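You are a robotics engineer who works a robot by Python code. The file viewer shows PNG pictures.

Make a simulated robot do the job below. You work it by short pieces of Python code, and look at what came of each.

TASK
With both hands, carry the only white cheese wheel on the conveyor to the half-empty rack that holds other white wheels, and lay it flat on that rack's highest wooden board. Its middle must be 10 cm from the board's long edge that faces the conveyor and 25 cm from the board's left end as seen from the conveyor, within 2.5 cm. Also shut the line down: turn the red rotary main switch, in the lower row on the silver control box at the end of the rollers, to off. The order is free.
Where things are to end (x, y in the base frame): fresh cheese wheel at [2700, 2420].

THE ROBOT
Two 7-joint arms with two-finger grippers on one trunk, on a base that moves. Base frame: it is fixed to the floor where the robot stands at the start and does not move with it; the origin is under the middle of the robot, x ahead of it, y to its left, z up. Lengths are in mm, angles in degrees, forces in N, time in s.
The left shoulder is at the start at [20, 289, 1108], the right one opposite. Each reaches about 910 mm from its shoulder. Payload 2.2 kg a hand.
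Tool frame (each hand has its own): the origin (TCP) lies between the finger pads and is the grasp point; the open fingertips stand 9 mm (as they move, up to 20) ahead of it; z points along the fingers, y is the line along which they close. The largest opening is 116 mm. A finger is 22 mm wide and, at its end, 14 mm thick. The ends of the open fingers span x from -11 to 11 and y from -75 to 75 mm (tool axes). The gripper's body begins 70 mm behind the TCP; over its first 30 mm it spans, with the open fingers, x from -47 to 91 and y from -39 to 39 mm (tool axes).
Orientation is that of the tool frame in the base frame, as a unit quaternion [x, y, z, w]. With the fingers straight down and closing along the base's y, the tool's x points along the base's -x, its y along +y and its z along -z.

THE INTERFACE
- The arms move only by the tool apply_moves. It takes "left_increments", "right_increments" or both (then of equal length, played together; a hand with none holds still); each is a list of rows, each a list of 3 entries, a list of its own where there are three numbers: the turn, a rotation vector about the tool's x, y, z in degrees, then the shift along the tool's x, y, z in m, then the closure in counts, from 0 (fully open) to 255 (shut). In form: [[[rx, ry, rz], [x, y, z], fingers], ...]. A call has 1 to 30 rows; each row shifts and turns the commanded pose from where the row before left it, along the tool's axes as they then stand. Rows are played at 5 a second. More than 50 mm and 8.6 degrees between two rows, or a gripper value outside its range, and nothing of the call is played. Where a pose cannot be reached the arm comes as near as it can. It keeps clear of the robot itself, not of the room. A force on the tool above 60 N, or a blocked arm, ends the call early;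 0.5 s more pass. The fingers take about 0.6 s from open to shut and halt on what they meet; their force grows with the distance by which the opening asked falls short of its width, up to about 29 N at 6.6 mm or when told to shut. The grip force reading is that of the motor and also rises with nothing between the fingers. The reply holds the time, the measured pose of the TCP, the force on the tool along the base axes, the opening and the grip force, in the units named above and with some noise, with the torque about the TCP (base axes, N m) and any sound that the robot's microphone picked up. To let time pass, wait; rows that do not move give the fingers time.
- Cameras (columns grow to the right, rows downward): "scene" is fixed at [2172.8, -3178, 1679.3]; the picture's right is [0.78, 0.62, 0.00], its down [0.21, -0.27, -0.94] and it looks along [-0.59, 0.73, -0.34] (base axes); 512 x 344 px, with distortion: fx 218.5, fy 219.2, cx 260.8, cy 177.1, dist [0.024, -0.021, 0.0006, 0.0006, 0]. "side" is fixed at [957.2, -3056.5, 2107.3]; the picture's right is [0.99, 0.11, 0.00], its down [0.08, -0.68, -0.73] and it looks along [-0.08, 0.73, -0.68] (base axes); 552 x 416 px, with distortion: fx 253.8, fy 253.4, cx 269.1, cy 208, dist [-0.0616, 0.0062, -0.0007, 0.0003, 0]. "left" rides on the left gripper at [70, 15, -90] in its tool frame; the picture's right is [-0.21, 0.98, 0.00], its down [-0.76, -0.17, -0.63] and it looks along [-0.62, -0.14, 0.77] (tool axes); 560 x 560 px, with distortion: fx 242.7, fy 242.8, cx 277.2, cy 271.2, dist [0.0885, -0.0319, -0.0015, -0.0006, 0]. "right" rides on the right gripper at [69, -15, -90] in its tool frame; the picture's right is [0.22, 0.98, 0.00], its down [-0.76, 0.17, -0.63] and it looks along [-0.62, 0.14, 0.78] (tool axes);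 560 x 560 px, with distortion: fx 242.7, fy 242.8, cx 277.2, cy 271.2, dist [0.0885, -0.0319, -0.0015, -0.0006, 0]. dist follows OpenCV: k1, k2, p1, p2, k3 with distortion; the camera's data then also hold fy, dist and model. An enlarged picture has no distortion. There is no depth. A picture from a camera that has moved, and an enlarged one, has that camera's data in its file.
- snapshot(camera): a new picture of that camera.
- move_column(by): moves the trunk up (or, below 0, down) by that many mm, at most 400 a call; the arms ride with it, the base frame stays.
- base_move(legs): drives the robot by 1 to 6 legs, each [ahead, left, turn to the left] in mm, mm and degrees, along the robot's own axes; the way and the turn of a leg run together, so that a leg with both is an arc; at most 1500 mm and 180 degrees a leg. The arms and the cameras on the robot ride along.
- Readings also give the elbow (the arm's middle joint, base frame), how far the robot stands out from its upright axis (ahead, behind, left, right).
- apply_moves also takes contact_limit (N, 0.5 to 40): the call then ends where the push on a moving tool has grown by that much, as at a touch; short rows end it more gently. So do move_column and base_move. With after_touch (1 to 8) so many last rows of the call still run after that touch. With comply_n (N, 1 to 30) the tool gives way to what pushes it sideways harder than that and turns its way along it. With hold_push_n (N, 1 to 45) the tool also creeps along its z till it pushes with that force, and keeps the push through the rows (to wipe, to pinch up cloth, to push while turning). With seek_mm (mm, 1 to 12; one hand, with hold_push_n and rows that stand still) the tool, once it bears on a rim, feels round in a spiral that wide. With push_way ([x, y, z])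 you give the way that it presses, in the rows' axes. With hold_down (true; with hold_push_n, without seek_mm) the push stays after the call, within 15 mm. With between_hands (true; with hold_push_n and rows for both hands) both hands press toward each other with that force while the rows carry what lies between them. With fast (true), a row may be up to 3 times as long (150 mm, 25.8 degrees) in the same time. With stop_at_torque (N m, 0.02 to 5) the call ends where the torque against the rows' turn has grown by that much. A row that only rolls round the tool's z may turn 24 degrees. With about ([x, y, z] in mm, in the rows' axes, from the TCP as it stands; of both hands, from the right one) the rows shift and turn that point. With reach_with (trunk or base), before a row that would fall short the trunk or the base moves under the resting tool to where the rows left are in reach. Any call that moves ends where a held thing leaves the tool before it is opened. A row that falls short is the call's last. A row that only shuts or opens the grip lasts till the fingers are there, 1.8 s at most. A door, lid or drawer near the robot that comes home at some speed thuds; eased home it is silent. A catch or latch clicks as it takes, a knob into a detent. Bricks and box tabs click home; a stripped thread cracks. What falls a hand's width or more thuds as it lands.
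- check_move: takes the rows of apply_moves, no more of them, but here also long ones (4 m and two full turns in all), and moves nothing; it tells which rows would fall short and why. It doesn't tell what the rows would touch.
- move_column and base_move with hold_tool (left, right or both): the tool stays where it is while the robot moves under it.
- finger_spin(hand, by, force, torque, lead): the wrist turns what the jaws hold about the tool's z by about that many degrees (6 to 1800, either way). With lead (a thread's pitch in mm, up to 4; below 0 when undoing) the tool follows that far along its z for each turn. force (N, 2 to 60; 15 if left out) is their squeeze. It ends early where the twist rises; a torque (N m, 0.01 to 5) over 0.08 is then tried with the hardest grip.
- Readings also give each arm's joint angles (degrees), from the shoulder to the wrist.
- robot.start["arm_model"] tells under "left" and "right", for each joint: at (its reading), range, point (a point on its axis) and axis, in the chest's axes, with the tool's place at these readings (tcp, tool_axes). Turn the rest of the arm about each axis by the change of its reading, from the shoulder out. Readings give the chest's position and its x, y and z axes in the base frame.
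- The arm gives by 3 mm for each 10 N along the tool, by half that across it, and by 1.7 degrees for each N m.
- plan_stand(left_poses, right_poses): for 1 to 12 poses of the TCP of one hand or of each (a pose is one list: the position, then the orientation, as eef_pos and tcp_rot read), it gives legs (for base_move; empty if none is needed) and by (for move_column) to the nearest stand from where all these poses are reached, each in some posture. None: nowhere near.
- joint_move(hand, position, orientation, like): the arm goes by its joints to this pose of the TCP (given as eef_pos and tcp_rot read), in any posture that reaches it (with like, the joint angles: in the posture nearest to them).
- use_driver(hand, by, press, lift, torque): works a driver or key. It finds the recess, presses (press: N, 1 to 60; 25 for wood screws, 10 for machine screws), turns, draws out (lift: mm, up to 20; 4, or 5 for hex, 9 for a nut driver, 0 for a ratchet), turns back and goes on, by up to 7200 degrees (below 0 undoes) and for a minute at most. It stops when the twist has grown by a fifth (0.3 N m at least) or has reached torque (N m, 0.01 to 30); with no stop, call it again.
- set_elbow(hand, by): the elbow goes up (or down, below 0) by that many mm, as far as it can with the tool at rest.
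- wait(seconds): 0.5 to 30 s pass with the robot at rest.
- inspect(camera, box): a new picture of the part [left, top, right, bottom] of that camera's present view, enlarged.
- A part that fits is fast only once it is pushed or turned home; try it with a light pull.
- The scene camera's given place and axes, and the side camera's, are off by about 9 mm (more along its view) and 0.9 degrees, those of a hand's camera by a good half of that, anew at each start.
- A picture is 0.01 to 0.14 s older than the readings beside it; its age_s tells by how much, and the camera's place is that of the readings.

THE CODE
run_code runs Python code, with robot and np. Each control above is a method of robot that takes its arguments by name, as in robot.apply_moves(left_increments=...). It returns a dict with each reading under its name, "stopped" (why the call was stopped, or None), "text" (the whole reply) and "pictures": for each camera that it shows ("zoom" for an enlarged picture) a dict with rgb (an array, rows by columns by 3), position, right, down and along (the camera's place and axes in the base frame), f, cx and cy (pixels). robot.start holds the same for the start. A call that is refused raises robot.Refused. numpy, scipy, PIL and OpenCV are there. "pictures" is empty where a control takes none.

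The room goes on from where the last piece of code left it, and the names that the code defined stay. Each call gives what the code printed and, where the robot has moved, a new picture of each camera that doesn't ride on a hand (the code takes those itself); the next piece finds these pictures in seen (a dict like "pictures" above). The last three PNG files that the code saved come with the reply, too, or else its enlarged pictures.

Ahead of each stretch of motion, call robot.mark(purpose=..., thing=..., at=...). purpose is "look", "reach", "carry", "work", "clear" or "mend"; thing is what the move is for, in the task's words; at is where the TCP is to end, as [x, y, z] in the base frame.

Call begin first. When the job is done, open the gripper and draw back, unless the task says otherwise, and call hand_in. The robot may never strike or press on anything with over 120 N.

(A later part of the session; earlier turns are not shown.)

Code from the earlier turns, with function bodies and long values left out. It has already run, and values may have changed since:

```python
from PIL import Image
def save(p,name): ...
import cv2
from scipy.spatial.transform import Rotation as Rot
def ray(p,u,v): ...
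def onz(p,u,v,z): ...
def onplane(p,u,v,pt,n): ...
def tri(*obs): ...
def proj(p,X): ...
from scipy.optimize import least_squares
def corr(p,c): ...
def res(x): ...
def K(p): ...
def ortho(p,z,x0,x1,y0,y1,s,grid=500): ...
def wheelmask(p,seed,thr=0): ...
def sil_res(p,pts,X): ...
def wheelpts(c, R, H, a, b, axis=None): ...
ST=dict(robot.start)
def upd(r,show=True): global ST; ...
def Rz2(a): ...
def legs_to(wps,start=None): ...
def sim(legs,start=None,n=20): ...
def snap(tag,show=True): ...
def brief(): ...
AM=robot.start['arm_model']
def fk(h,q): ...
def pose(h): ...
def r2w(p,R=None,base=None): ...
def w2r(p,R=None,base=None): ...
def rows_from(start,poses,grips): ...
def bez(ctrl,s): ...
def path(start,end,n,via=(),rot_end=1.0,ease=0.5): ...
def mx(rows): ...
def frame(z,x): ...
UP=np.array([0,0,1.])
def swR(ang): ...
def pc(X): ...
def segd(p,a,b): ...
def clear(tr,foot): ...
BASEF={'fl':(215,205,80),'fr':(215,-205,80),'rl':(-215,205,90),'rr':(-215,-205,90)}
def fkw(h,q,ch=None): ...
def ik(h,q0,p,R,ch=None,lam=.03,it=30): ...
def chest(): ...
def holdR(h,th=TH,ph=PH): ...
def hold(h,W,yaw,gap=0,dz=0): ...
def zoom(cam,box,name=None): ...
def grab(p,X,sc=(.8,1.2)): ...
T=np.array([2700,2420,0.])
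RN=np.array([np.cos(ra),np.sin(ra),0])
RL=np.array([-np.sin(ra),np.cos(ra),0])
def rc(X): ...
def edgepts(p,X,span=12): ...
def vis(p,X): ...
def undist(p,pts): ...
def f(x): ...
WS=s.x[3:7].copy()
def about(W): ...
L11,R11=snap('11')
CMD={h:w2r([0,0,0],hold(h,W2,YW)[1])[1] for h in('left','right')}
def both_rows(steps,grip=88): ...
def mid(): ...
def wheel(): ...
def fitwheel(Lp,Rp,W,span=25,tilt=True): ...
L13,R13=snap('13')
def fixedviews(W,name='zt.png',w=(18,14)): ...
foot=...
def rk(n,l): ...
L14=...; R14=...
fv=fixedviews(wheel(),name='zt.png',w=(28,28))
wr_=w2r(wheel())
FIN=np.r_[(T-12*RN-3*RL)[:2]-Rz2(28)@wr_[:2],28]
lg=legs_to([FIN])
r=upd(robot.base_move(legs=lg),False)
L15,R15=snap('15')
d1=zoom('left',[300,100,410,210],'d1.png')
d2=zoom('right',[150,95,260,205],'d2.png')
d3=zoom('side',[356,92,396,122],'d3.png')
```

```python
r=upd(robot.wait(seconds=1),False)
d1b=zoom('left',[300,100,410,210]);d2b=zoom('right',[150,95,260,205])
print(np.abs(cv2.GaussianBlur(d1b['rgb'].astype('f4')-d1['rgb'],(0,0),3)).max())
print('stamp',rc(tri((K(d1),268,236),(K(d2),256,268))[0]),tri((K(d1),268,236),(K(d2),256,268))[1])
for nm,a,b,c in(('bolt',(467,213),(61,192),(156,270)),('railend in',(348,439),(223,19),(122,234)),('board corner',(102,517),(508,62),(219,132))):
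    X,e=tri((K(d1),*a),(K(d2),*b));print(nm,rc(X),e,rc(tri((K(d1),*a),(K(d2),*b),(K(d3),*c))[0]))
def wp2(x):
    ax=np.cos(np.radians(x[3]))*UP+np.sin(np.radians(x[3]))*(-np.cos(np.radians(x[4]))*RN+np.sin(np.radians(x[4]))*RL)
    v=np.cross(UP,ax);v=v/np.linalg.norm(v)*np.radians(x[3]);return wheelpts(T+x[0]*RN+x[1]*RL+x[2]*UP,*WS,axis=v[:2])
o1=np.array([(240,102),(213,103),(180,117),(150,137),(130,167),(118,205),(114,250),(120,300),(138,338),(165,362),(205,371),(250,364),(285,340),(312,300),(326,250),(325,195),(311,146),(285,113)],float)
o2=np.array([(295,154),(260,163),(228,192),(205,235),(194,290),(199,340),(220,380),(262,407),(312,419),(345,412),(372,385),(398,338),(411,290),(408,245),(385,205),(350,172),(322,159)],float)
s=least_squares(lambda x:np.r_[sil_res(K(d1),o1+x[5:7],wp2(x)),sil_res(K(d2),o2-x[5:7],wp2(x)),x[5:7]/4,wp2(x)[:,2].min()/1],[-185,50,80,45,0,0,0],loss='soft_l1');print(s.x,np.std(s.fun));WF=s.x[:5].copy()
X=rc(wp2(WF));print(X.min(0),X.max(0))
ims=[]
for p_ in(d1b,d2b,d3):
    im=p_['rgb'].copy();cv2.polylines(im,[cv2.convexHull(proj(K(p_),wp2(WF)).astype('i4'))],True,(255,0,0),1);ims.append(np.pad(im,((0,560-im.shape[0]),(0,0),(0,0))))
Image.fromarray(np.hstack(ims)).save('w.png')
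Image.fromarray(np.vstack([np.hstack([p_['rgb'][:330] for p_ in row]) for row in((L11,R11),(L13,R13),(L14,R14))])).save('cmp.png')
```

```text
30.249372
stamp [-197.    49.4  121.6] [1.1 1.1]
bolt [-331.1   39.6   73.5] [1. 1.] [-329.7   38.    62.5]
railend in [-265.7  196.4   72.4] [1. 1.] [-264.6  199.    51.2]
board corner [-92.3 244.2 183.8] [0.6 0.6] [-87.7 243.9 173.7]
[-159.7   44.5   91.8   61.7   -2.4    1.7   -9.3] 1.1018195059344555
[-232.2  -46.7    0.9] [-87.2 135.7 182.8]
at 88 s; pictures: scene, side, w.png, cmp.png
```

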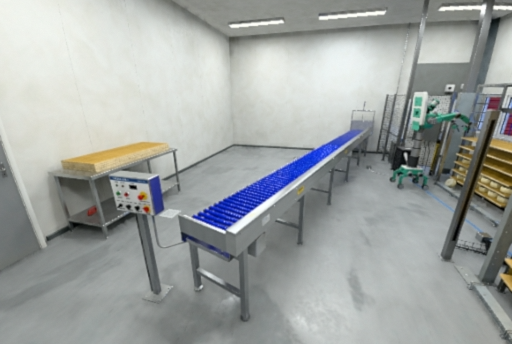

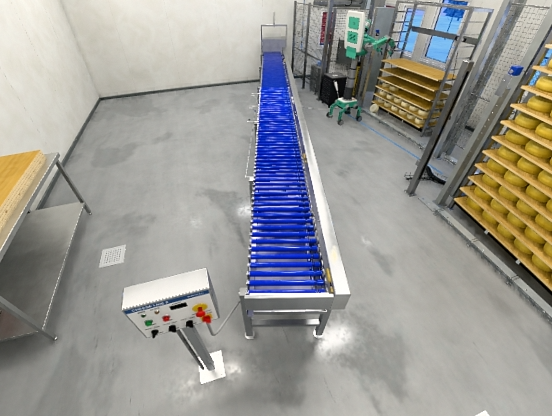

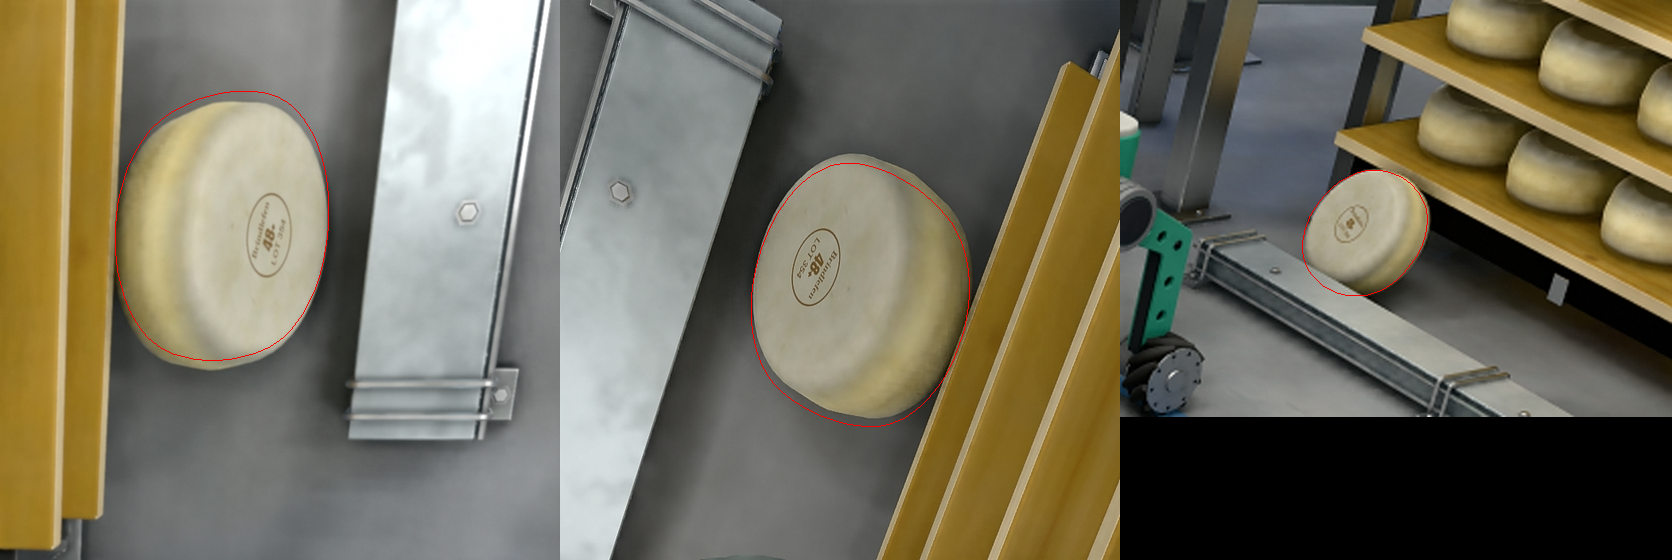

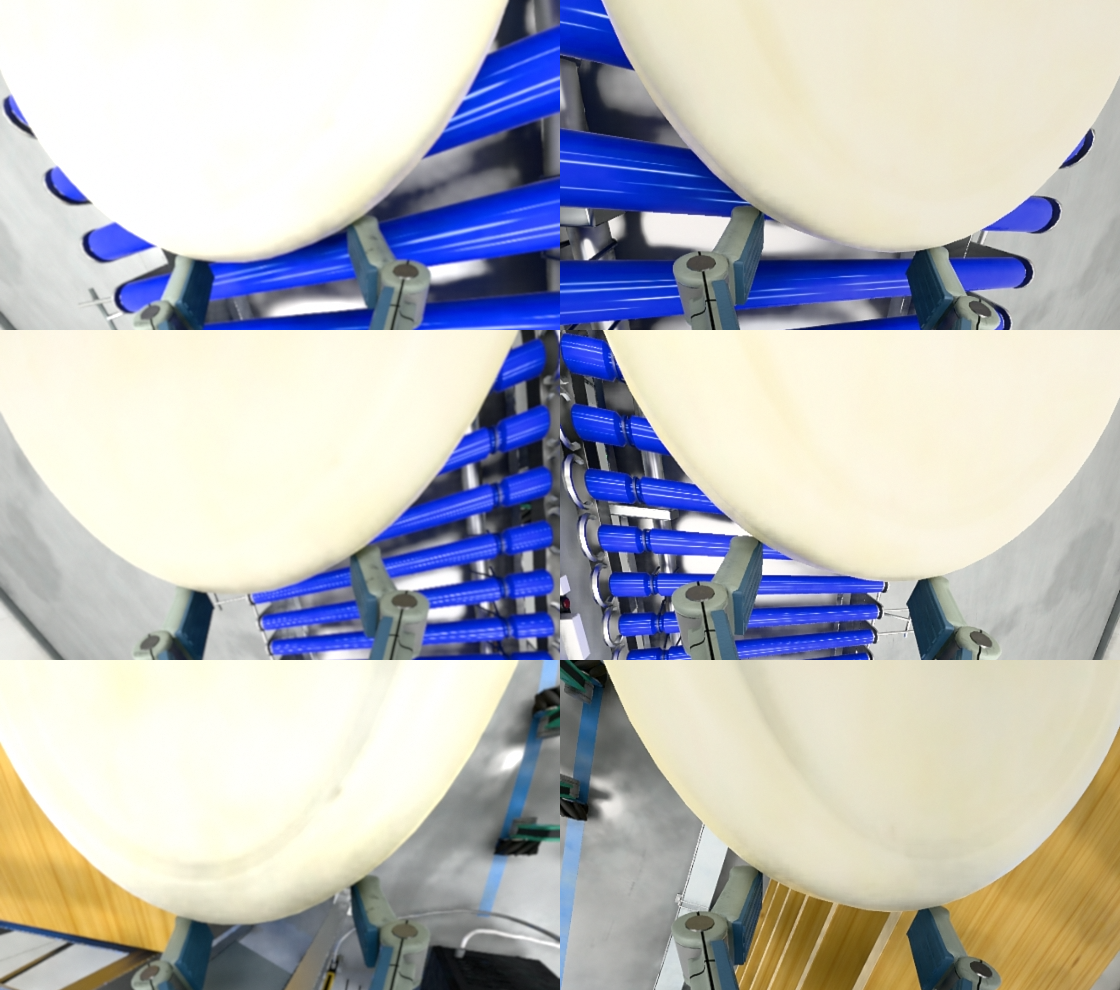

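```python
for h in('left','right'): print(h,'attitude now vs unloaded command',np.degrees((r2w([0,0,0],CMD[h])[1].inv()*pose(h)[1]).as_rotvec()))
b=onz(K(L15),433,285,0);print('black box corner',b,rc(b),[rc(onz(K(L15),477,383,z)) for z in(650,700,750)])
def rw(n,l,z): return T+n*RN+l*RL+z*UP
BETA=35.
def gframe(h,rho,beta=BETA,yaw=0):
    sg=1 if h=='left' else -1;r_,b_=np.radians([rho,beta]);Y=Rot.from_euler('z',yaw,degrees=True)
    u=Y.apply(-np.sin(r_)*RN+np.cos(r_)*UP);a=Y.apply(np.cos(r_)*RN+np.sin(r_)*UP);l=Y.apply(RL)
    d=np.cos(b_)*u+sg*np.sin(b_)*l
    return d,a,frame(-d,sg*np.cos(b_)*l-np.sin(b_)*u)
def gpose(h,C,rho,rad=60,**k):
    d,a,R=gframe(h,rho,**k);return C+rad*d,R
def chest_at(n,l,z): return rw(n+6,l,z),Rot.from_euler('z',27.8,degrees=True)
def margin(h,q): rg=np.array(AM[h]['range']);return np.minimum(q-rg[:,0],rg[:,1]-q)
rng=np.random.default_rng(0)
for h in('left','right'):
    sg=1 if h=='left' else -1;seen_=[]
    for j3 in(0,25,50,75):
      for j5 in(-90,90):
        for j7 in(-120,0,120):
            ch=chest_at(-662,45,855);q=ik(h,[50,0,j3,35,j5,20*np.sign(j5),j7],*gpose(h,rw(-215,45,91),13),ch=ch,it=100)
            q=(q+180)%360-180
            if margin(h,q).min()<0 or any(np.abs(q-s_).max()<15 for s_ in seen_): continue
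            seen_.append(q.copy());q0_=q.copy();ch=chest_at(-860,45,1255);m=margin(h,q).min()
            for s_ in np.linspace(0,1,25): 
                q=ik(h,q,*gpose(h,rw(-413+s_*170,45-45*s_,491+s_*560),13+77*s_),ch=ch);m=min(m,margin(h,q).min())
            q=ik(h,q,*gpose(h,rw(-72,0,1015),90),ch=ch);m=min(m,margin(h,q).min())
            print(h,q0_,'->',q,round(m))
```

```text
left attitude now vs unloaded command [-1.  -2.9  0.6]
right attitude now vs unloaded command [ 0.4 -2.6 -0.8]
black box corner [1890.7 2702.8    0. ] [-584.   627.6    0. ] [array([-555.4,  559.3,  650. ]), array([-532.6,  516. ,  700. ]), array([-509.8,  472.8,  750. ])]
left [  44.7    4.1   55.7   39.2   -1.9  -10.2 -134.4] -> [  69.8   14.4   82.9   65.3  -55.7   26.7 -134.2] 13
left [  51.1   -3.2   26.7   39.2 -114.    16.1    5.4] -> [  46.4    7.9  128.1   65.3 -201.7   -6.4  -29.3] -38
left [ 53.2 -12.4  -1.   39.2 -82.6  26.2   1.5] -> [ 98.8 -20.4  -1.3  65.3 -17.5  59.3 -76.2] -3
left [  41.4    5.9   66.9   39.1  -32.7  -11.4 -114. ] -> [  85.6    7.9   51.8   65.3  -45.8   40.9 -113.6] 29
left [ 34.9   7.4  87.3  39.1 110.   17.1  84.3] -> [ 95.4  -4.6  24.8  65.2 147.2 -51.8  84.8] 5
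left [  38.     7.    77.8   39.1  -55.4  -14.1 -101.4] -> [  92.8   -0.    33.5   65.3  -37.4   48.6 -101.3] 23
left [ 42.4   5.5  63.8  39.1 155.3  10.9  60.9] -> [ 82.1  10.2  59.2  65.2 131.3 -37.6  61.6] 6
left [  48.6    0.6   40.    39.2   41.2  -12.1 -162.6] -> [  49.3    9.9  122.    65.3  -40.7    8.5 -184.5] -20
left [ 34.    7.4  90.   39.2 -73.7 -17.9 -94.5] -> [  46.1    7.6  129.    65.3 -198.1   -6.3  -33.6] -35
left [  48.3    0.9   41.2   39.2 -141.6   11.9   19.1] -> [  49.9   10.2  120.8   65.3 -223.1   -8.9   -1. ] -59
right [  44.8    3.9   55.3   39.1   -2.   -10.  -133.9] -> [  66.9   25.6   88.5   71.7  -66.2   21.8 -128.3] 16
right [  51.1   -3.4   26.7   39.2 -114.1   15.8    5.6] -> [  46.2   19.5  126.5   71.8 -193.    -3.5  -31.1] -32
right [ 53.2 -11.9   0.9  39.1 -84.3  25.2   1.4] -> [100.8 -11.   -0.7  71.8 -27.   64.8 -74.8] 9
right [  41.6    5.7   66.4   39.1  -32.9  -11.2 -113.4] -> [  86.1   19.3   53.    71.7  -55.9   39.8 -109.2] 29
right [ 35.2   7.2  86.4  39.2 109.9  16.8  85.2] -> [ 97.4   5.4  24.1  71.7 137.8 -54.4  87.9] 12
right [  38.2    6.8   77.3   39.1  -55.7  -14.  -100.7] -> [ 94.6  10.6  33.1  71.7 -47.   50.  -97.8] 30
right [ 42.7   5.1  62.7  39.1 156.6  10.6  60.6] -> [ 81.2  22.2  62.8  71.8 120.6 -34.8  65.6] 7
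right [  48.7    0.4   39.7   39.2   41.4  -11.9 -162.5] -> [  47.6   20.4  123.7   71.8  -34.8    4.2 -187. ] -18
right [ 40.7   6.   69.3  39.  140.4  11.8  70.6] -> [ 89.1  16.9  46.6  71.8 126.8 -43.1  74.3] 12
right [ 34.2   7.3  89.5  39.2 -74.  -17.8 -93.7] -> [  46.    19.4  127.    71.8 -188.9   -3.4  -35.6] -29
right [  48.5    0.6   40.7   39.2 -141.    11.7   19. ] -> [  47.8   20.6  123.2   71.8 -217.1   -4.4   -4.3] -53
at 88 s; pictures: none, as the robot has not moved
```

```python
robot.mark(purpose='mend',thing='white cheese wheel',at=rw(-200,45,160).tolist())
r=upd(robot.move_column(by=-385),False);brief();print(ST['trunk travel left (down, up)'])
L16,R16=snap('16')
```

```text
stopped None
t 93.0
robot x, y, heading [1872.3, 1965.9, 29.8]
left_eef_pos [2402.3, 2415.3, 708.8]
left_tcp_rot [0.869, -0.444, 0.21, -0.064]
left_force [0.8, -0.1, -0.5]
left_wrist_torque [-0.02, 0.02, -0.02]
left_width 74.4
left_joint angles [104.2, 19.4, 58.9, 72.1, 108.5, 44.8, -37.1]
right_eef_pos [2524.7, 2263.0, 714.8]
right_tcp_rot [0.382, 0.896, 0.208, -0.085]
right_force [0.3, 1.0, -0.5]
right_wrist_torque [0.0, 0.02, 0.04]
right_width 74.1
right_joint angles [110.6, -3.9, 21.2, 50.7, 2.0, -43.7, 83.3]
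stands out [770.0, 312.0, 469.0, 349.0]
chest position [1872.6, 1970.2, 932.7]
[-76.0, 414.0]
at 93 s; pictures: scene, side, L16.png, R16.png
```

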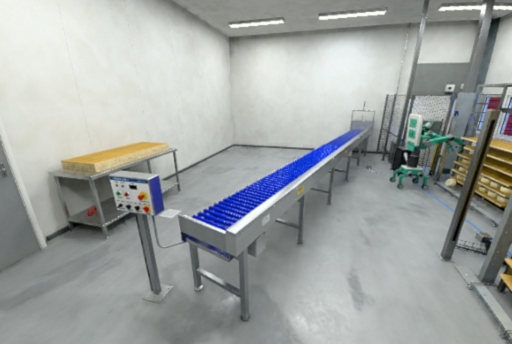

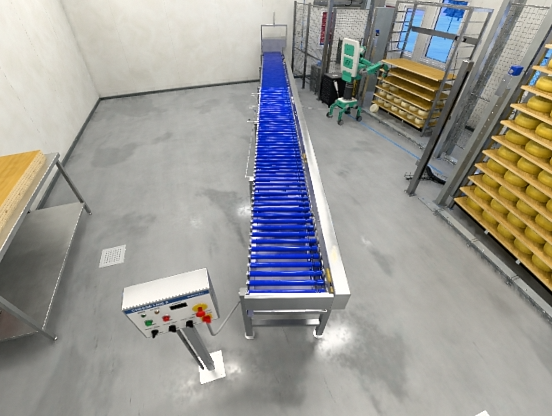

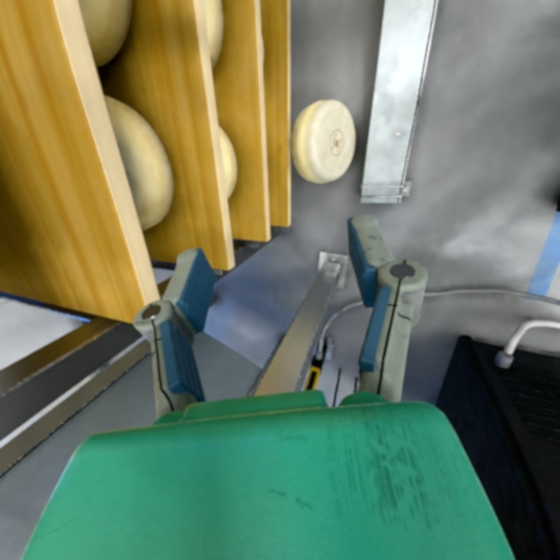

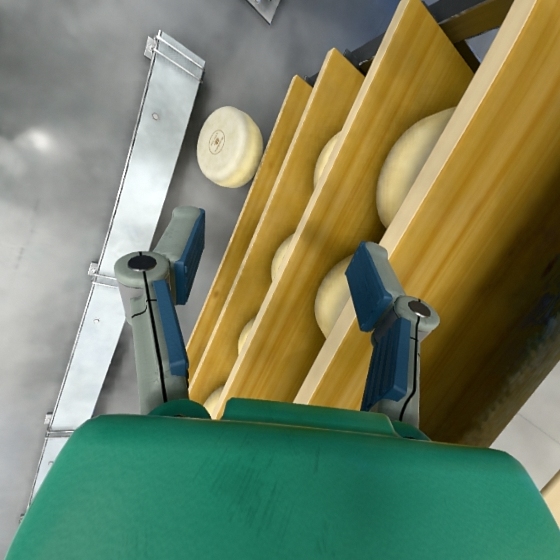

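```python
e1=zoom('left',[270,75,430,235],'e1.png');e2=zoom('right',[120,20,300,200],'e2.png');e3=zoom('right',[50,210,170,330],'e3.png')
for nm,uv,z in(('clampfoot',(88,275),3),('clampfoot',(92,263),3),('clamp0 foot',(143,56),3),('clamp0 foot',(149,37),3),('railfront',(110,215),0),('railfront',(110,215),60),('railfront',(130,125),60),('railfront',(70,350),60)): print(nm,rc(onz(K(R16),*uv,z)))
print('post foot',rc(onz(K(L16),319,252,3)),rc(onz(K(L16),349,255,3)),'black',rc(onz(K(L16),460,336,20)))
STAND=np.r_[rw(-662,45,0)[:2],27.8]
def conv(p,R,dz=0): q,Q=r2w(*w2r(p,R,base=STAND));return q+[0,0,dz],Q
def rollpose(h,C,lean,rho,gap=0,axial=0):
    dw,aw,_=gframe(h,lean);d,a,R=gframe(h,rho)
    return C+91*dw+axial*aw-63*a+(8+gap)*d,R
C0=rw(-160,45,91)
for h in('left','right'):
    st=pose(h);en=conv(*rollpose(h,C0,-28,15,15),dz=76);print(h,rc(en[0]),np.degrees((st[1].inv()*en[1]).as_rotvec()))
```

```text
clampfoot [-386.1 -422.4    3. ]
clampfoot [-384.7 -383.7    3. ]
clamp0 foot [-386.   148.8    3. ]
clamp0 foot [-383.5  189.4    3. ]
railfront [-374.8 -235.5    0. ]
railfront [-368.  -220.5   60. ]
railfront [-372.9   -3.    60. ]
railfront [-370.7 -635.    60. ]
post foot [-142.1  375.     3. ] [-243.4  376.5    3. ] black [-589.6  604.4   20. ]
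left [-475.3   66.1  234.7] [ -28.1   -9.  -170.8]
right [-470.7  -64.6  234.7] [ -18.8   -3.2 -168.2]
at 93 s; pictures: e1.png, e2.png, e3.png
```

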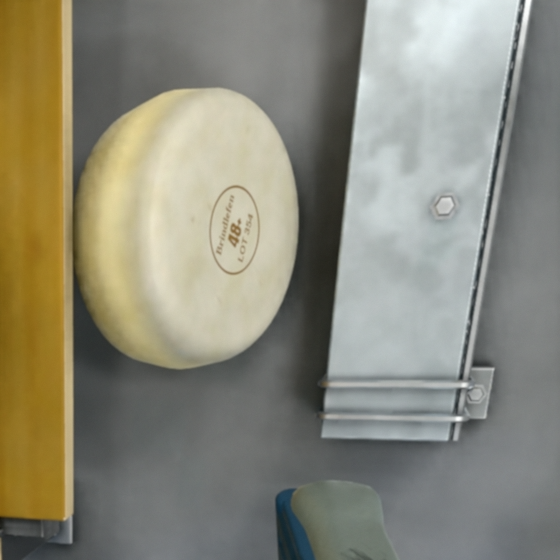

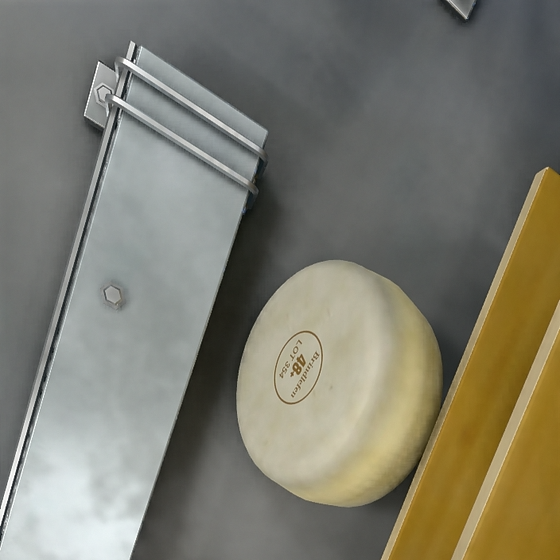

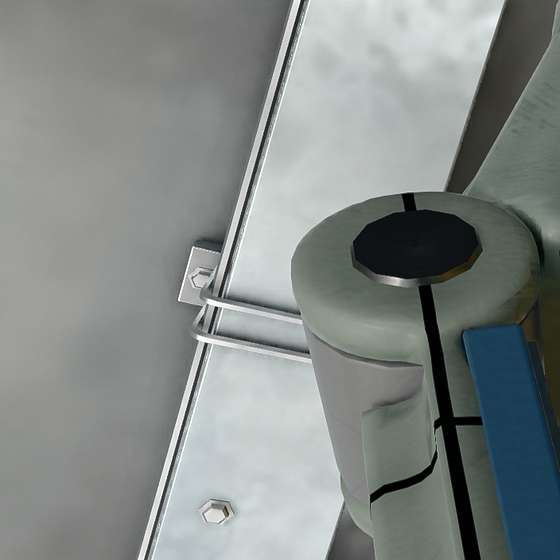

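```python
o1=np.array([(214,88),(175,90),(135,107),(100,138),(78,185),(74,230),(80,285),(100,328),(135,359),(178,369),(220,360),(258,332),(286,285),(299,230),(294,170),(272,122),(245,97)],float)
o2=np.array([(335,260),(300,270),(268,298),(245,340),(236,390),(242,435),(265,472),(303,498),(350,507),(380,499),(410,470),(433,430),(442,385),(437,340),(418,304),(385,278),(360,265)],float)
s=least_squares(lambda x:np.r_[sil_res(K(e1),o1+x[5:7],wp2(x)),sil_res(K(e2),o2+x[7:9],wp2(x)),x[5:9]/4,wp2(x)[:,2].min()/3],[-160,45,90,60,0,0,0,0,0],loss='soft_l1');print(s.x,np.std(s.fun));WF=s.x[:5].copy()
for nm,a,b in(('stamp',(234,230),(299,367)),('bolt',(444,205),(113,295)),('railend in',(321,437),(268,132)),('railend out',(458,441),(131,41)),('board corner',(64,518),(547,167))):
    X,e=tri((K(e1),*a),(K(e2),*b));print(nm,rc(X),e)
STAND=np.r_[rw(-673,45,0)[:2],27.8]
def rpath(st,en,n,sign,via=(),ease=.3):
    # swing of the z axis plus a roll of the chosen sign
    z0=st[1].apply([0,0,1]);z1=en[1].apply([0,0,1]);v=np.cross(z0,z1);v=v/(np.linalg.norm(v)+1e-9)*np.arccos(np.clip(z0@z1,-1,1))
    roll=((Rot.from_rotvec(v)*st[1]).inv()*en[1]).as_rotvec()[2]
    if np.sign(roll)!=sign: roll+=sign*2*np.pi
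    out=[]
    for i in range(1,n+1):
        t=i/n;s_=(1-ease)*t+ease*(3*t*t-2*t**3);out.append((bez([st[0],*via,en[0]],s_),Rot.from_rotvec(v*s_)*st[1]*Rot.from_rotvec([0,0,roll*s_])))
    return out
PL={}
for h in('left','right'):
  sg=1 if h=='left' else -1
  for sign in(1,-1):
    st=pose(h);en=conv(*rollpose(h,C0,-28,15,15),dz=76)
    ps=rpath(st,en,26,sign,via=[(st[0]+en[0])/2+sg*90*RL-20*RN]);PL[h,sign]=ps
    q=np.array(ST[h+'_joint angles']);print(h,sign)
    for i,pp in enumerate(ps):
        q=ik(h,q,*pp)
        if i%5==0:print('  ',q)
    later=[conv(*rollpose(h,C0,-28,15,-4),dz=76),conv(*rollpose(h,rw(-215,45,91),7,15,-4),dz=76),conv(*gpose(h,rw(-220,45,91),11),dz=76)]
    for pp in later: q=ik(h,q,*pp);print('  *',q)
    lift=[conv(*gpose(h,rw(-220+s_*170,45,91+s_*560),11+79*s_),dz=76) for s_ in np.linspace(0,1,13)[1:]]+[conv(*gpose(h,rw(120,45,615),90),dz=76)]
    for pp in lift: q=ik(h,q,*pp)
    print('  end',q)
    print(robot.check_move(**{h+'_increments':rows_from(st,ps[1::2]+later+lift,0)})['text'])
```

```text
[-158.8   51.3   90.3   60.7   -2.1   -0.2    1.7   -0.9    0.4] 1.1923653115871173
stamp [-196.6   50.   121.7] [0.6 0.6]
bolt [-330.6   39.4   68.3] [0.4 0.4]
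railend in [-264.3  197.8   58.1] [0.4 0.4]
railend out [-364.2  200.3   48.4] [0.7 0.7]
board corner [-90.3 243.4 183.4] [0. 0.]
left 1
   [102.3  20.3  59.2  72.4 107.7  43.6 -42.9]
   [ 95.6  25.4  58.1  79.9  99.3  34.8 -71.1]
   [  85.7   27.1   56.3   81.4   91.3   24.5 -107.5]
   [  73.5   23.9   55.1   74.8   90.    14.1 -152.2]
   [  54.1   19.5   70.    59.5  100.7   14.4 -216.8]
   [  36.5    6.9   96.4   33.4  111.1   23.5 -285.2]
  * [  36.2   -5.   107.8   10.4  118.7   29.8 -306.7]
  * [  49.    10.7   49.5   57.9  110.2   -6.1 -245.1]
  * [  35.     3.3   92.4   31.1  112.5   22.8 -282. ]
  end [  95.9   -1.    23.5   65.7  142.5  -52.3 -271.6]
left hand would fall short: row 10, 11, 12, 13 (row 10: joint 7 at its end (1 is at the shoulder); short by 43.0 mm and 16.0 degrees; another posture of the arm reaches the last pose; with reach_with the robot looks for a place from which the rows are in reach)
left -1
   [102.9  20.   58.2  72.3 108.7  43.  -33.1]
   [ 99.6  22.8  50.7  79.8 106.6  30.1  -0.6]
   [ 93.4  20.8  41.4  81.3 107.3  14.5  35.6]
   [ 81.   17.4  39.2  74.7 119.2   4.1  58.6]
   [ 60.7  16.2  54.8  59.5 131.    7.4  66.6]
   [ 42.4   6.5  75.1  33.4 141.6  18.3  64.1]
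  * [ 38.2  -4.8  84.5  10.3 144.9  28.2  50.2]
  * [ 45.2  13.3  58.9  57.9 144.1  -2.   72.5]
  * [ 40.6   2.5  70.4  31.1 144.5  17.9  66.8]
  end [ 89.3   9.   43.7  65.7 131.9 -43.5  75.6]
every row is in reach
right 1
   [109.9  -3.5  20.5  52.3   3.5 -41.7  87. ]
   [108.4  -0.   18.2  67.3  14.4 -27.1 106. ]
   [ 99.7   4.4  19.9  73.8  29.5 -15.8 123.2]
   [ 84.9   8.7  26.6  70.7  45.4  -9.7 138.3]
   [ 69.2   6.5  29.4  58.   60.1 -12.2 157.4]
   [ 54.3  -3.3  18.5  35.   65.4 -22.2 193.4]
  * [ 44.8  -8.3   7.4  14.7  58.9 -28.4 212. ]
  * [ 49.6  11.1  48.2  58.6 109.2  -7.1 117. ]
  * [ 35.1   4.8  91.8  33.  112.1  22.2  79.4]
  end [ 96.1   0.2  24.   66.7 141.9 -52.5  87.8]
right hand would fall short: row 13, 14, 16 (row 13: joint 7 at its end (1 is at the shoulder); short by 27.0 mm and 10.0 degrees; another posture of the arm reaches the last pose; with reach_with the robot looks for a place from which the rows are in reach)
right -1
   [109.6  -2.8  22.2  52.3   0.7 -41.6  78.2]
   [105.8   6.   28.7  67.3  -9.5 -26.8  48.8]
   [ 94.8  13.7  35.6  73.8 -26.1 -15.4  17.7]
   [ 78.3  17.7  44.7  70.6 -45.4  -9.7 -13.5]
   [ 57.1  17.7  63.5  58.  -61.2 -12.5 -51.9]
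   [  38.1    8.4   90.3   35.   -61.9  -21.4 -106.2]
  * [  36.4   -2.2  100.8   14.6  -56.2  -28.2 -124.2]
  * [ 47.4  12.9  53.9  58.7 -62.    4.4 -77. ]
  * [  35.8    4.8   88.9   33.   -64.4  -21.4 -101.6]
  end [ 96.2  -0.1  23.5  66.7 -37.8  52.7 -91.9]
every row is in reach
at 93 s; pictures: scene, side
```

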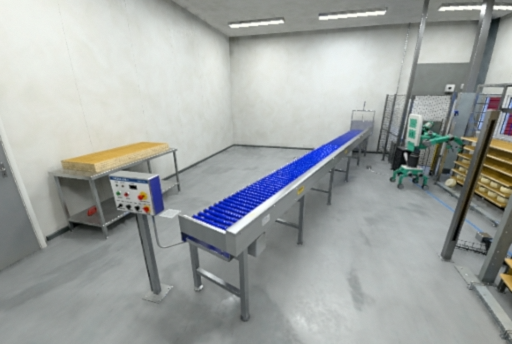

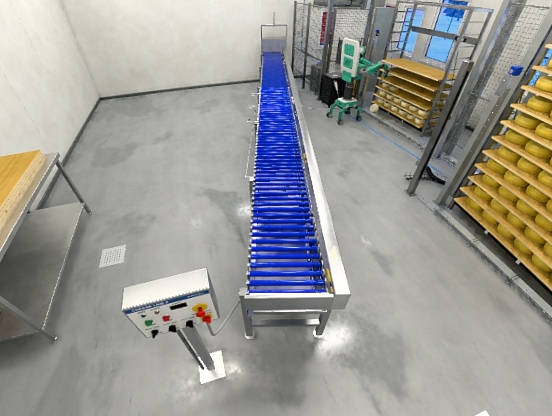

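```python
STAND=np.r_[rw(-673,50,0)[:2],27.8];C0=rw(-159,50,91)
def rollpose(h,C,lean,rho,gap=0,axial=-12,bc=27):
    dw,aw,_=gframe(h,lean,beta=bc);d,a,R=gframe(h,rho)
    return C+90.5*dw+axial*aw-63*a+(8+gap)*d,R
kw={};kc={};END={}
for h in('left','right'):
    sg=1 if h=='left' else -1;st=pose(h);en=conv(*rollpose(h,C0,-29,15,14),dz=76);END[h]=en
    ps=rpath(st,en,26,-1,via=[(st[0]+en[0])/2+sg*90*RL-20*RN])
    kw[h+'_increments']=rows_from(st,ps,np.linspace(88,0,27)[1:]);print(mx(kw[h+'_increments']))
    later=[conv(*rollpose(h,C0,-29,15,-5),dz=76),conv(*rollpose(h,rw(-215,50,91),7,15,-4),dz=76),conv(*gpose(h,rw(-220,50,91),11),dz=76)]
    kc[h+'_increments']=rows_from(st,ps+later,0)
t=robot.check_move(**kc)['text'];print(t)
if 'every row' in t:
    r=upd(robot.apply_moves(**kw),False);brief()
    for h in('left','right'): print(pose(h)[0]-END[h][0],np.degrees((END[h][1].inv()*pose(h)[1]).as_rotvec()),'elbow at stand',rc(r2w(w2r(ST[h+'_elbow']),base=STAND)))
    L17,R17=snap('17')
```

```text
(np.float64(7.7066551121694955), np.float64(22.711402991745146))
(np.float64(7.5008864133003), np.float64(23.313718912469312))
every row is in reach
stopped None
t 99.4
robot x, y, heading [1872.3, 1965.8, 29.8]
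left_eef_pos [2258.3, 2249.1, 242.1]
left_tcp_rot [0.509, 0.798, -0.042, 0.32]
left_force [0.3, 0.1, 0.3]
left_wrist_torque [0.0, 0.01, 0.01]
left_width 114.4
left_joint angles [44.6, 8.6, 71.5, 41.4, 134.6, 13.7, 74.9]
right_eef_pos [2312.6, 2159.6, 243.6]
right_tcp_rot [0.838, -0.44, -0.195, -0.257]
right_force [0.7, -0.4, 0.0]
right_wrist_torque [-0.03, 0.0, -0.02]
right_width 113.5
right_joint angles [40.7, 10.5, 83.4, 42.1, -64.7, -17.2, -96.3]
stands out [556.0, 312.0, 394.0, 398.0]
chest position [1871.5, 1969.2, 931.4]
[-1.3 -0.5 -2.3] [0.1 0.  0.1] elbow at stand [-408.8  370.3  663.4]
[-0.4  3.2 -0.8] [-0.   0.1 -0. ] elbow at stand [-418.6 -268.6  653.5]
at 99 s; pictures: scene, side, L17.png, R17.png
```

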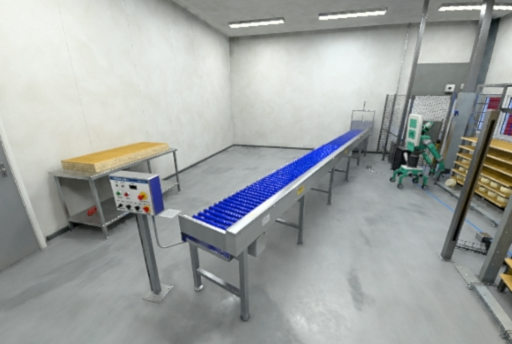

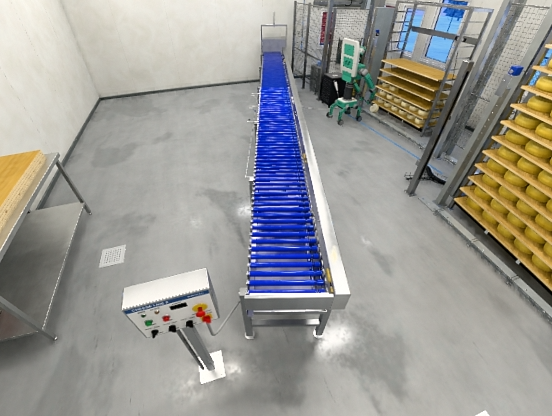

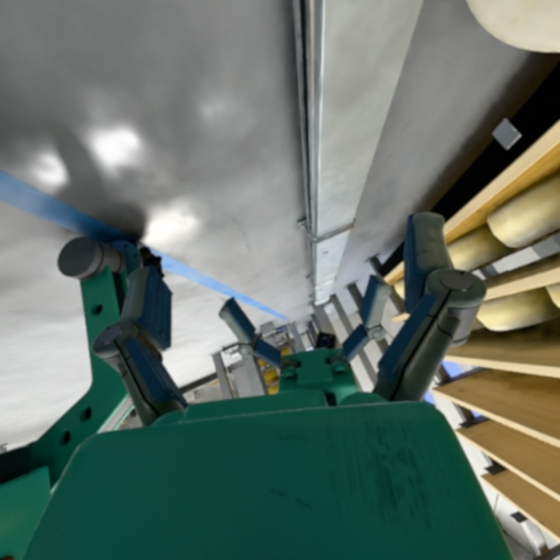

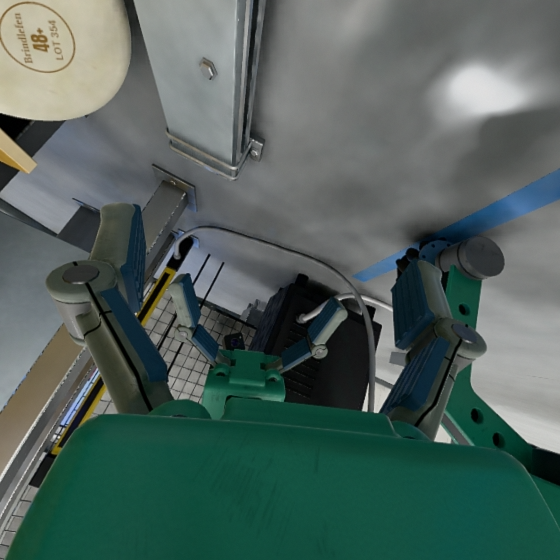

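```python
print('cable',[rc(onz(K(L16),*uv,8)) for uv in((430,294),(480,291),(550,299))])
lg=legs_to([STAND]);print(lg)
r=upd(robot.base_move(legs=lg),False);brief();print(rc(np.r_[ST['robot x, y, heading'][:2],0]),rc(pose('left')[0]),rc(pose('right')[0]))
L18,R18=snap('18');d3=zoom('side',[346,84,396,122],'d3.png')
```

```text
cable [array([-491.4,  480. ,    8. ]), array([-605.7,  450.3,    8. ]), array([-751.4,  450.1,    8. ])]
[[272.1, 61.0, -2.0]]
stopped None
t 101.3
robot x, y, heading [2085.3, 2159.2, 27.4]
left_eef_pos [2483.7, 2421.7, 242.0]
left_tcp_rot [0.524, 0.788, -0.048, 0.32]
left_force [-0.4, -0.3, 0.2]
left_wrist_torque [-0.01, 0.02, 0.02]
left_width 114.4
left_joint angles [44.6, 8.7, 71.6, 41.5, 134.6, 13.8, 74.8]
right_eef_pos [2533.6, 2330.5, 243.0]
right_tcp_rot [0.829, -0.456, -0.192, -0.261]
right_force [0.3, 0.7, -0.1]
right_wrist_torque [0.02, -0.02, -0.01]
right_width 113.5
right_joint angles [40.8, 10.5, 83.3, 42.2, -64.7, -17.2, -96.2]
stands out [556.0, 302.0, 395.0, 398.0]
chest position [2085.9, 2157.7, 931.0]
[-665.4   56.     0. ] [-190.5  102.4  242. ] [-188.9   -1.6  243. ]
at 101 s; pictures: scene, side, L18.png, R18.png, d3.png
```

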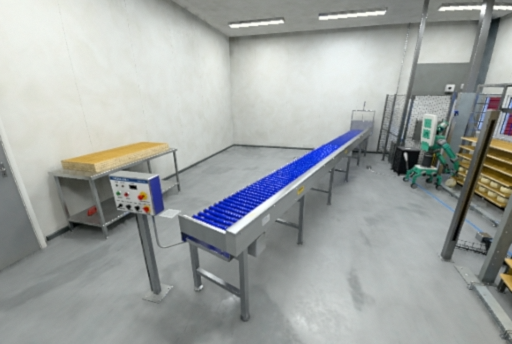

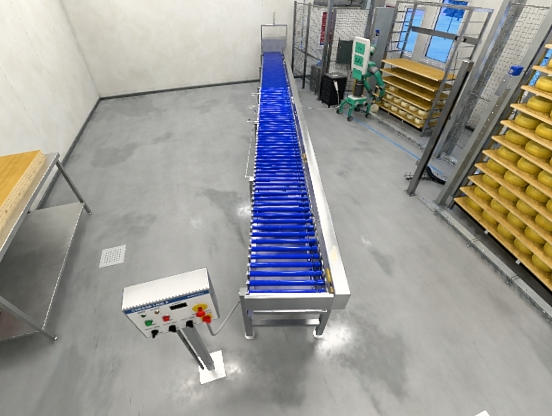

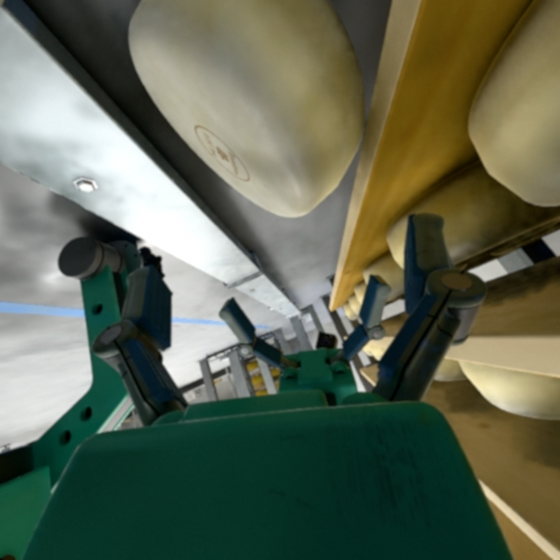

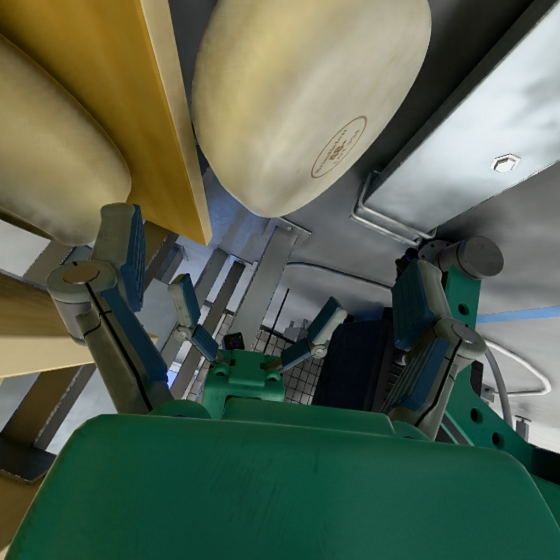

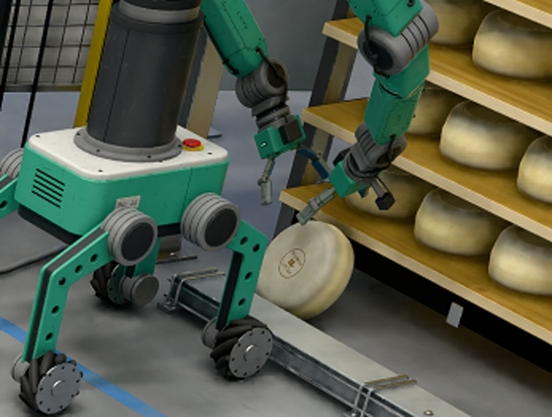

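```python
def und(p,pts): u,e=undist(p,np.array(pts,float));return K(u),e
def fitlean(Lp,lp_,Rp,rp_,x0,floor=3):
    a=und(Lp,lp_);b=und(Rp,rp_)
    s=least_squares(lambda x:np.r_[sil_res(*a,wp2(x)),sil_res(*b,wp2(x)),wp2(x)[:,2].min()/floor],x0,loss='soft_l1');return s.x,np.round(s.fun,1)
x,fu=fitlean(L18,[(140,3),(129,40),(140,80),(175,130),(225,180),(270,212),(295,218),(320,202),(350,165),(363,125),(360,70),(335,15)],R18,[(215,8),(197,55),(191,105),(200,148),(225,187),(255,214),(275,218),(310,201),(360,158),(400,107),(425,60),(431,20)],WF);print(x,fu);WF=x
print('stamp',rc(tri((K(L18),222,153),(K(R18),339,148))[0]),'bolt',rc(tri((K(L18),86,184),(K(R18),506,163))[0]))
for z in(150,160,170,180): print(z,'board edge',rc(onz(K(L18),420,3,z)),rc(onz(K(L18),350,240,z)),rc(onz(K(R18),141,3,z)),rc(onz(K(R18),205,244,z)))
for z in(50,60,70): print(z,'rail inner',rc(onz(K(L18),20,3,z)),rc(onz(K(L18),250,258,z)),rc(onz(K(R18),365,207,z)),rc(onz(K(R18),555,8,z)))
f1=zoom('left',[200,250,410,380],'f1.png');f2=zoom('right',[150,250,360,380],'f2.png')
for h,p_,nm in(('right',f1,'f1.png'),('left',f2,'f2.png')):
    p,R=pose(h);im=cv2.resize(p_['rgb'],None,fx=2,fy=2,interpolation=cv2.INTER_CUBIC)
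    for y in(-75,-58,58,75):
        for z in(9,0,-20,-40):
            u,v=proj(K(p_),p+R.apply([0,y,z]))[0]*2;cv2.circle(im,(int(u),int(v)),2,(255,0,0),-1)
    Image.fromarray(im[200:900]).save(nm)
```

```text
[-162.5   52.3   93.4   62.3   -2.9] [-2.8 -1.6  0.4  0.5 -0.3 -0.4 -0.4 -1.5 -0.2 -0.8  1.  -1.2 -2.4 -0.5  0.6  0.8 -0.1  0.6 -0.  -1.6  0.4  0.8  0.1 -4.5  0.8]
stamp [-198.7   52.9  111.3] bolt [-332.3   42.    63.8]
150 board edge [-71.2 115.  150. ] [ -76.6 -189.9  150. ] [-73.5  -6.5 150. ] [-67.3 326.  150. ]
160 board edge [-79.7 122.8 160. ] [ -84.7 -158.9  160. ] [-81.8 -14.  160. ] [-76.1 293.1 160. ]
170 board edge [-88.3 130.6 170. ] [ -92.9 -127.9  170. ] [-90.1 -21.6 170. ] [-84.8 260.2 170. ]
180 board edge [-96.8 138.3 180. ] [-101.   -96.9  180. ] [-98.4 -29.2 180. ] [-93.6 227.3 180. ]
50 rail inner [-262.3  147.1   50. ] [-267.9 -307.3   50. ] [-277.3  178.5   50. ] [-273.1  -36.8   50. ]
60 rail inner [-258.9  150.1   60. ] [-264.2 -284.6   60. ] [-273.2  166.2   60. ] [-269.2  -39.8   60. ]
70 rail inner [-255.5  153.1   70. ] [-260.6 -261.9   70. ] [-269.1  153.9   70. ] [-265.3  -42.8   70. ]
at 101 s; pictures: f1.png, f2.png
```

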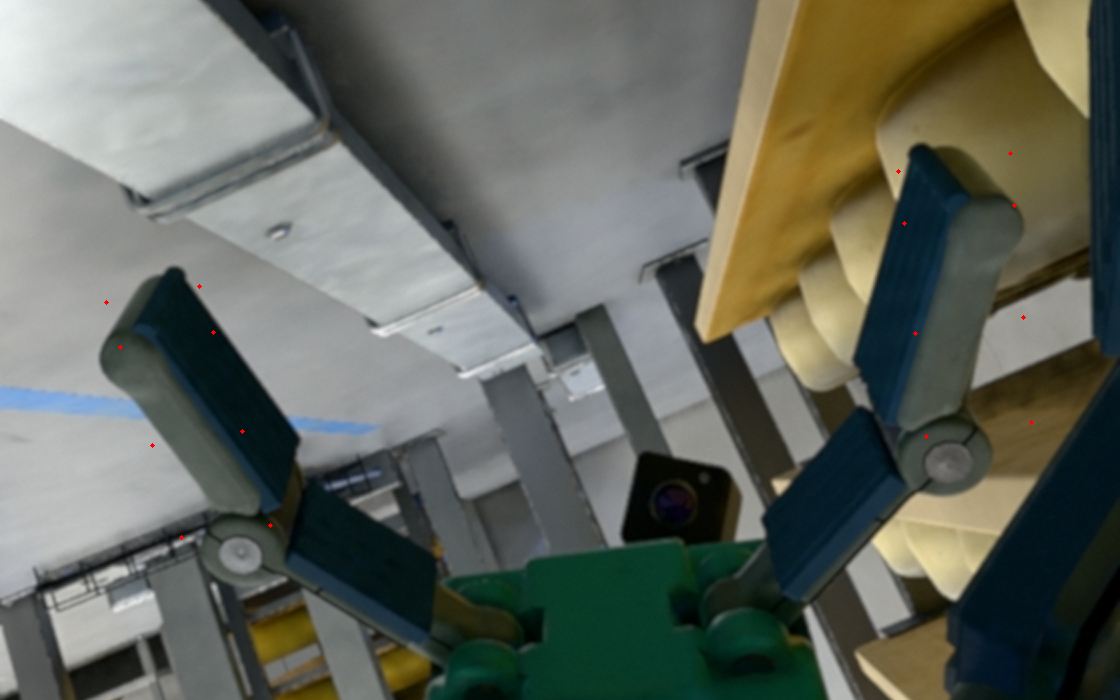

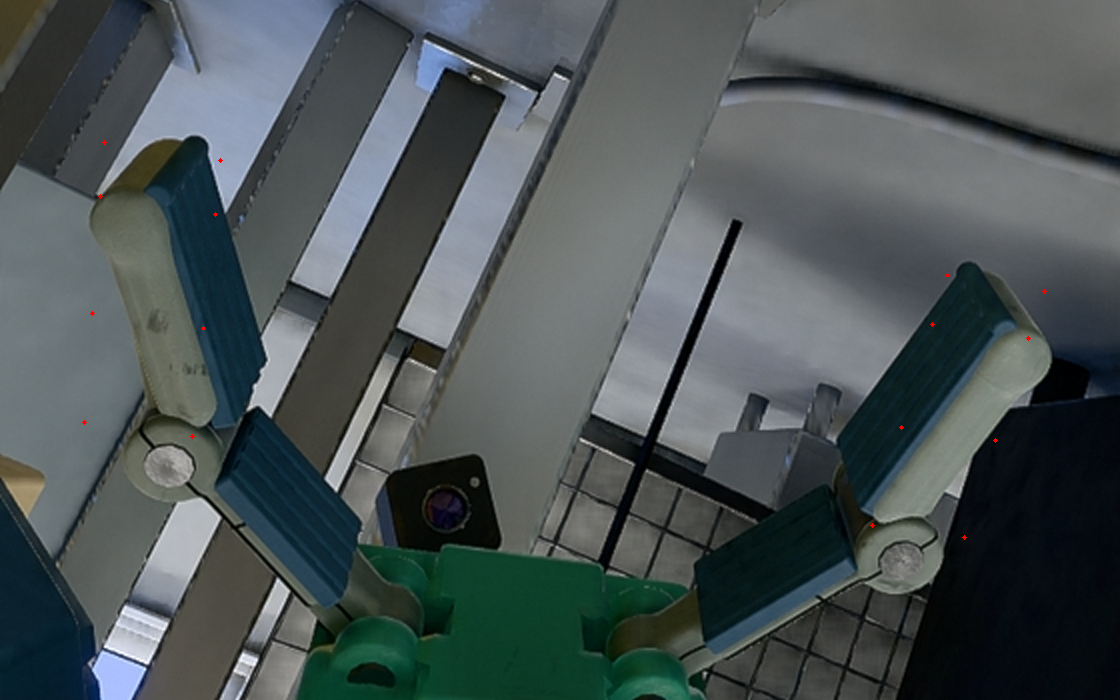

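```python
def wdist(X,x):
    ax=np.cos(np.radians(x[3]))*UP+np.sin(np.radians(x[3]))*(-np.cos(np.radians(x[4]))*RN+np.sin(np.radians(x[4]))*RL)
    d=np.atleast_2d(X)-rw(*x[:3]);a=d@ax;rr=np.linalg.norm(d-a[:,None]*ax,axis=1)
    pr=wheelpts(np.zeros(3),*WS)[::120][:,[0,2]];poly=np.vstack([[-50,pr[0,1]],pr,[-50,pr[-1,1]]]).astype('f4')
    return np.array([[-cv2.pointPolygonTest(poly,(float(r_),float(a_)),True),r_,a_] for r_,a_ in zip(rr,a)])
def fartip(p,R):
    sy=np.sign(R.apply([0,1,0])@RN);return p+R.apply([[x,sy*65,8] for x in(-11,0,11)])
dn=ST['trunk travel left (down, up)'][0];print(dn)
gaps=[wdist(fartip(pose(h)[0]+[0,0,dn],pose(h)[1]),WF) for h in('left','right')];print(gaps)
if min(g[:,0].min() for g in gaps)>6:
    r=upd(robot.move_column(by=dn+1),False);brief()
    print([wdist(fartip(*pose(h)),WF) for h in('left','right')])
    L19,R19=snap('19')
```

```text
-76.0
[array([[ 11.1, 102. ,   9.1],
       [ 10.2, 101.3,   4.4],
       [ 10.4, 101.6,  -0.3]]), array([[ 14. , 104.7,  11.4],
       [ 13.4, 104.4,   7.6],
       [ 13.9, 105.1,   3.7]])]
stopped None
t 102.8
robot x, y, heading [2085.3, 2159.2, 27.4]
left_eef_pos [2482.7, 2420.5, 169.1]
left_tcp_rot [0.523, 0.789, -0.047, 0.32]
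left_force [0.7, 0.6, 0.1]
left_wrist_torque [0.0, 0.01, 0.01]
left_width 114.4
left_joint angles [44.7, 8.6, 71.3, 41.4, 135.2, 13.7, 74.5]
right_eef_pos [2532.4, 2329.6, 168.1]
right_tcp_rot [0.829, -0.456, -0.192, -0.261]
right_force [-0.7, 0.0, -0.2]
right_wrist_torque [0.02, -0.01, 0.01]
right_width 113.5
right_joint angles [40.8, 10.5, 83.4, 42.2, -65.0, -17.2, -96.0]
stands out [556.0, 302.0, 394.0, 398.0]
chest position [2085.3, 2156.3, 858.1]
[array([[ 13.3, 103.9,  11.8],
       [ 12.1, 103.1,   7.1],
       [ 12.1, 103.3,   2.4]]), array([[ 14.5, 105. ,  13.3],
       [ 13.8, 104.7,   9.4],
       [ 14.3, 105.4,   5.5]])]
at 103 s; pictures: scene, side, L19.png, R19.png
```

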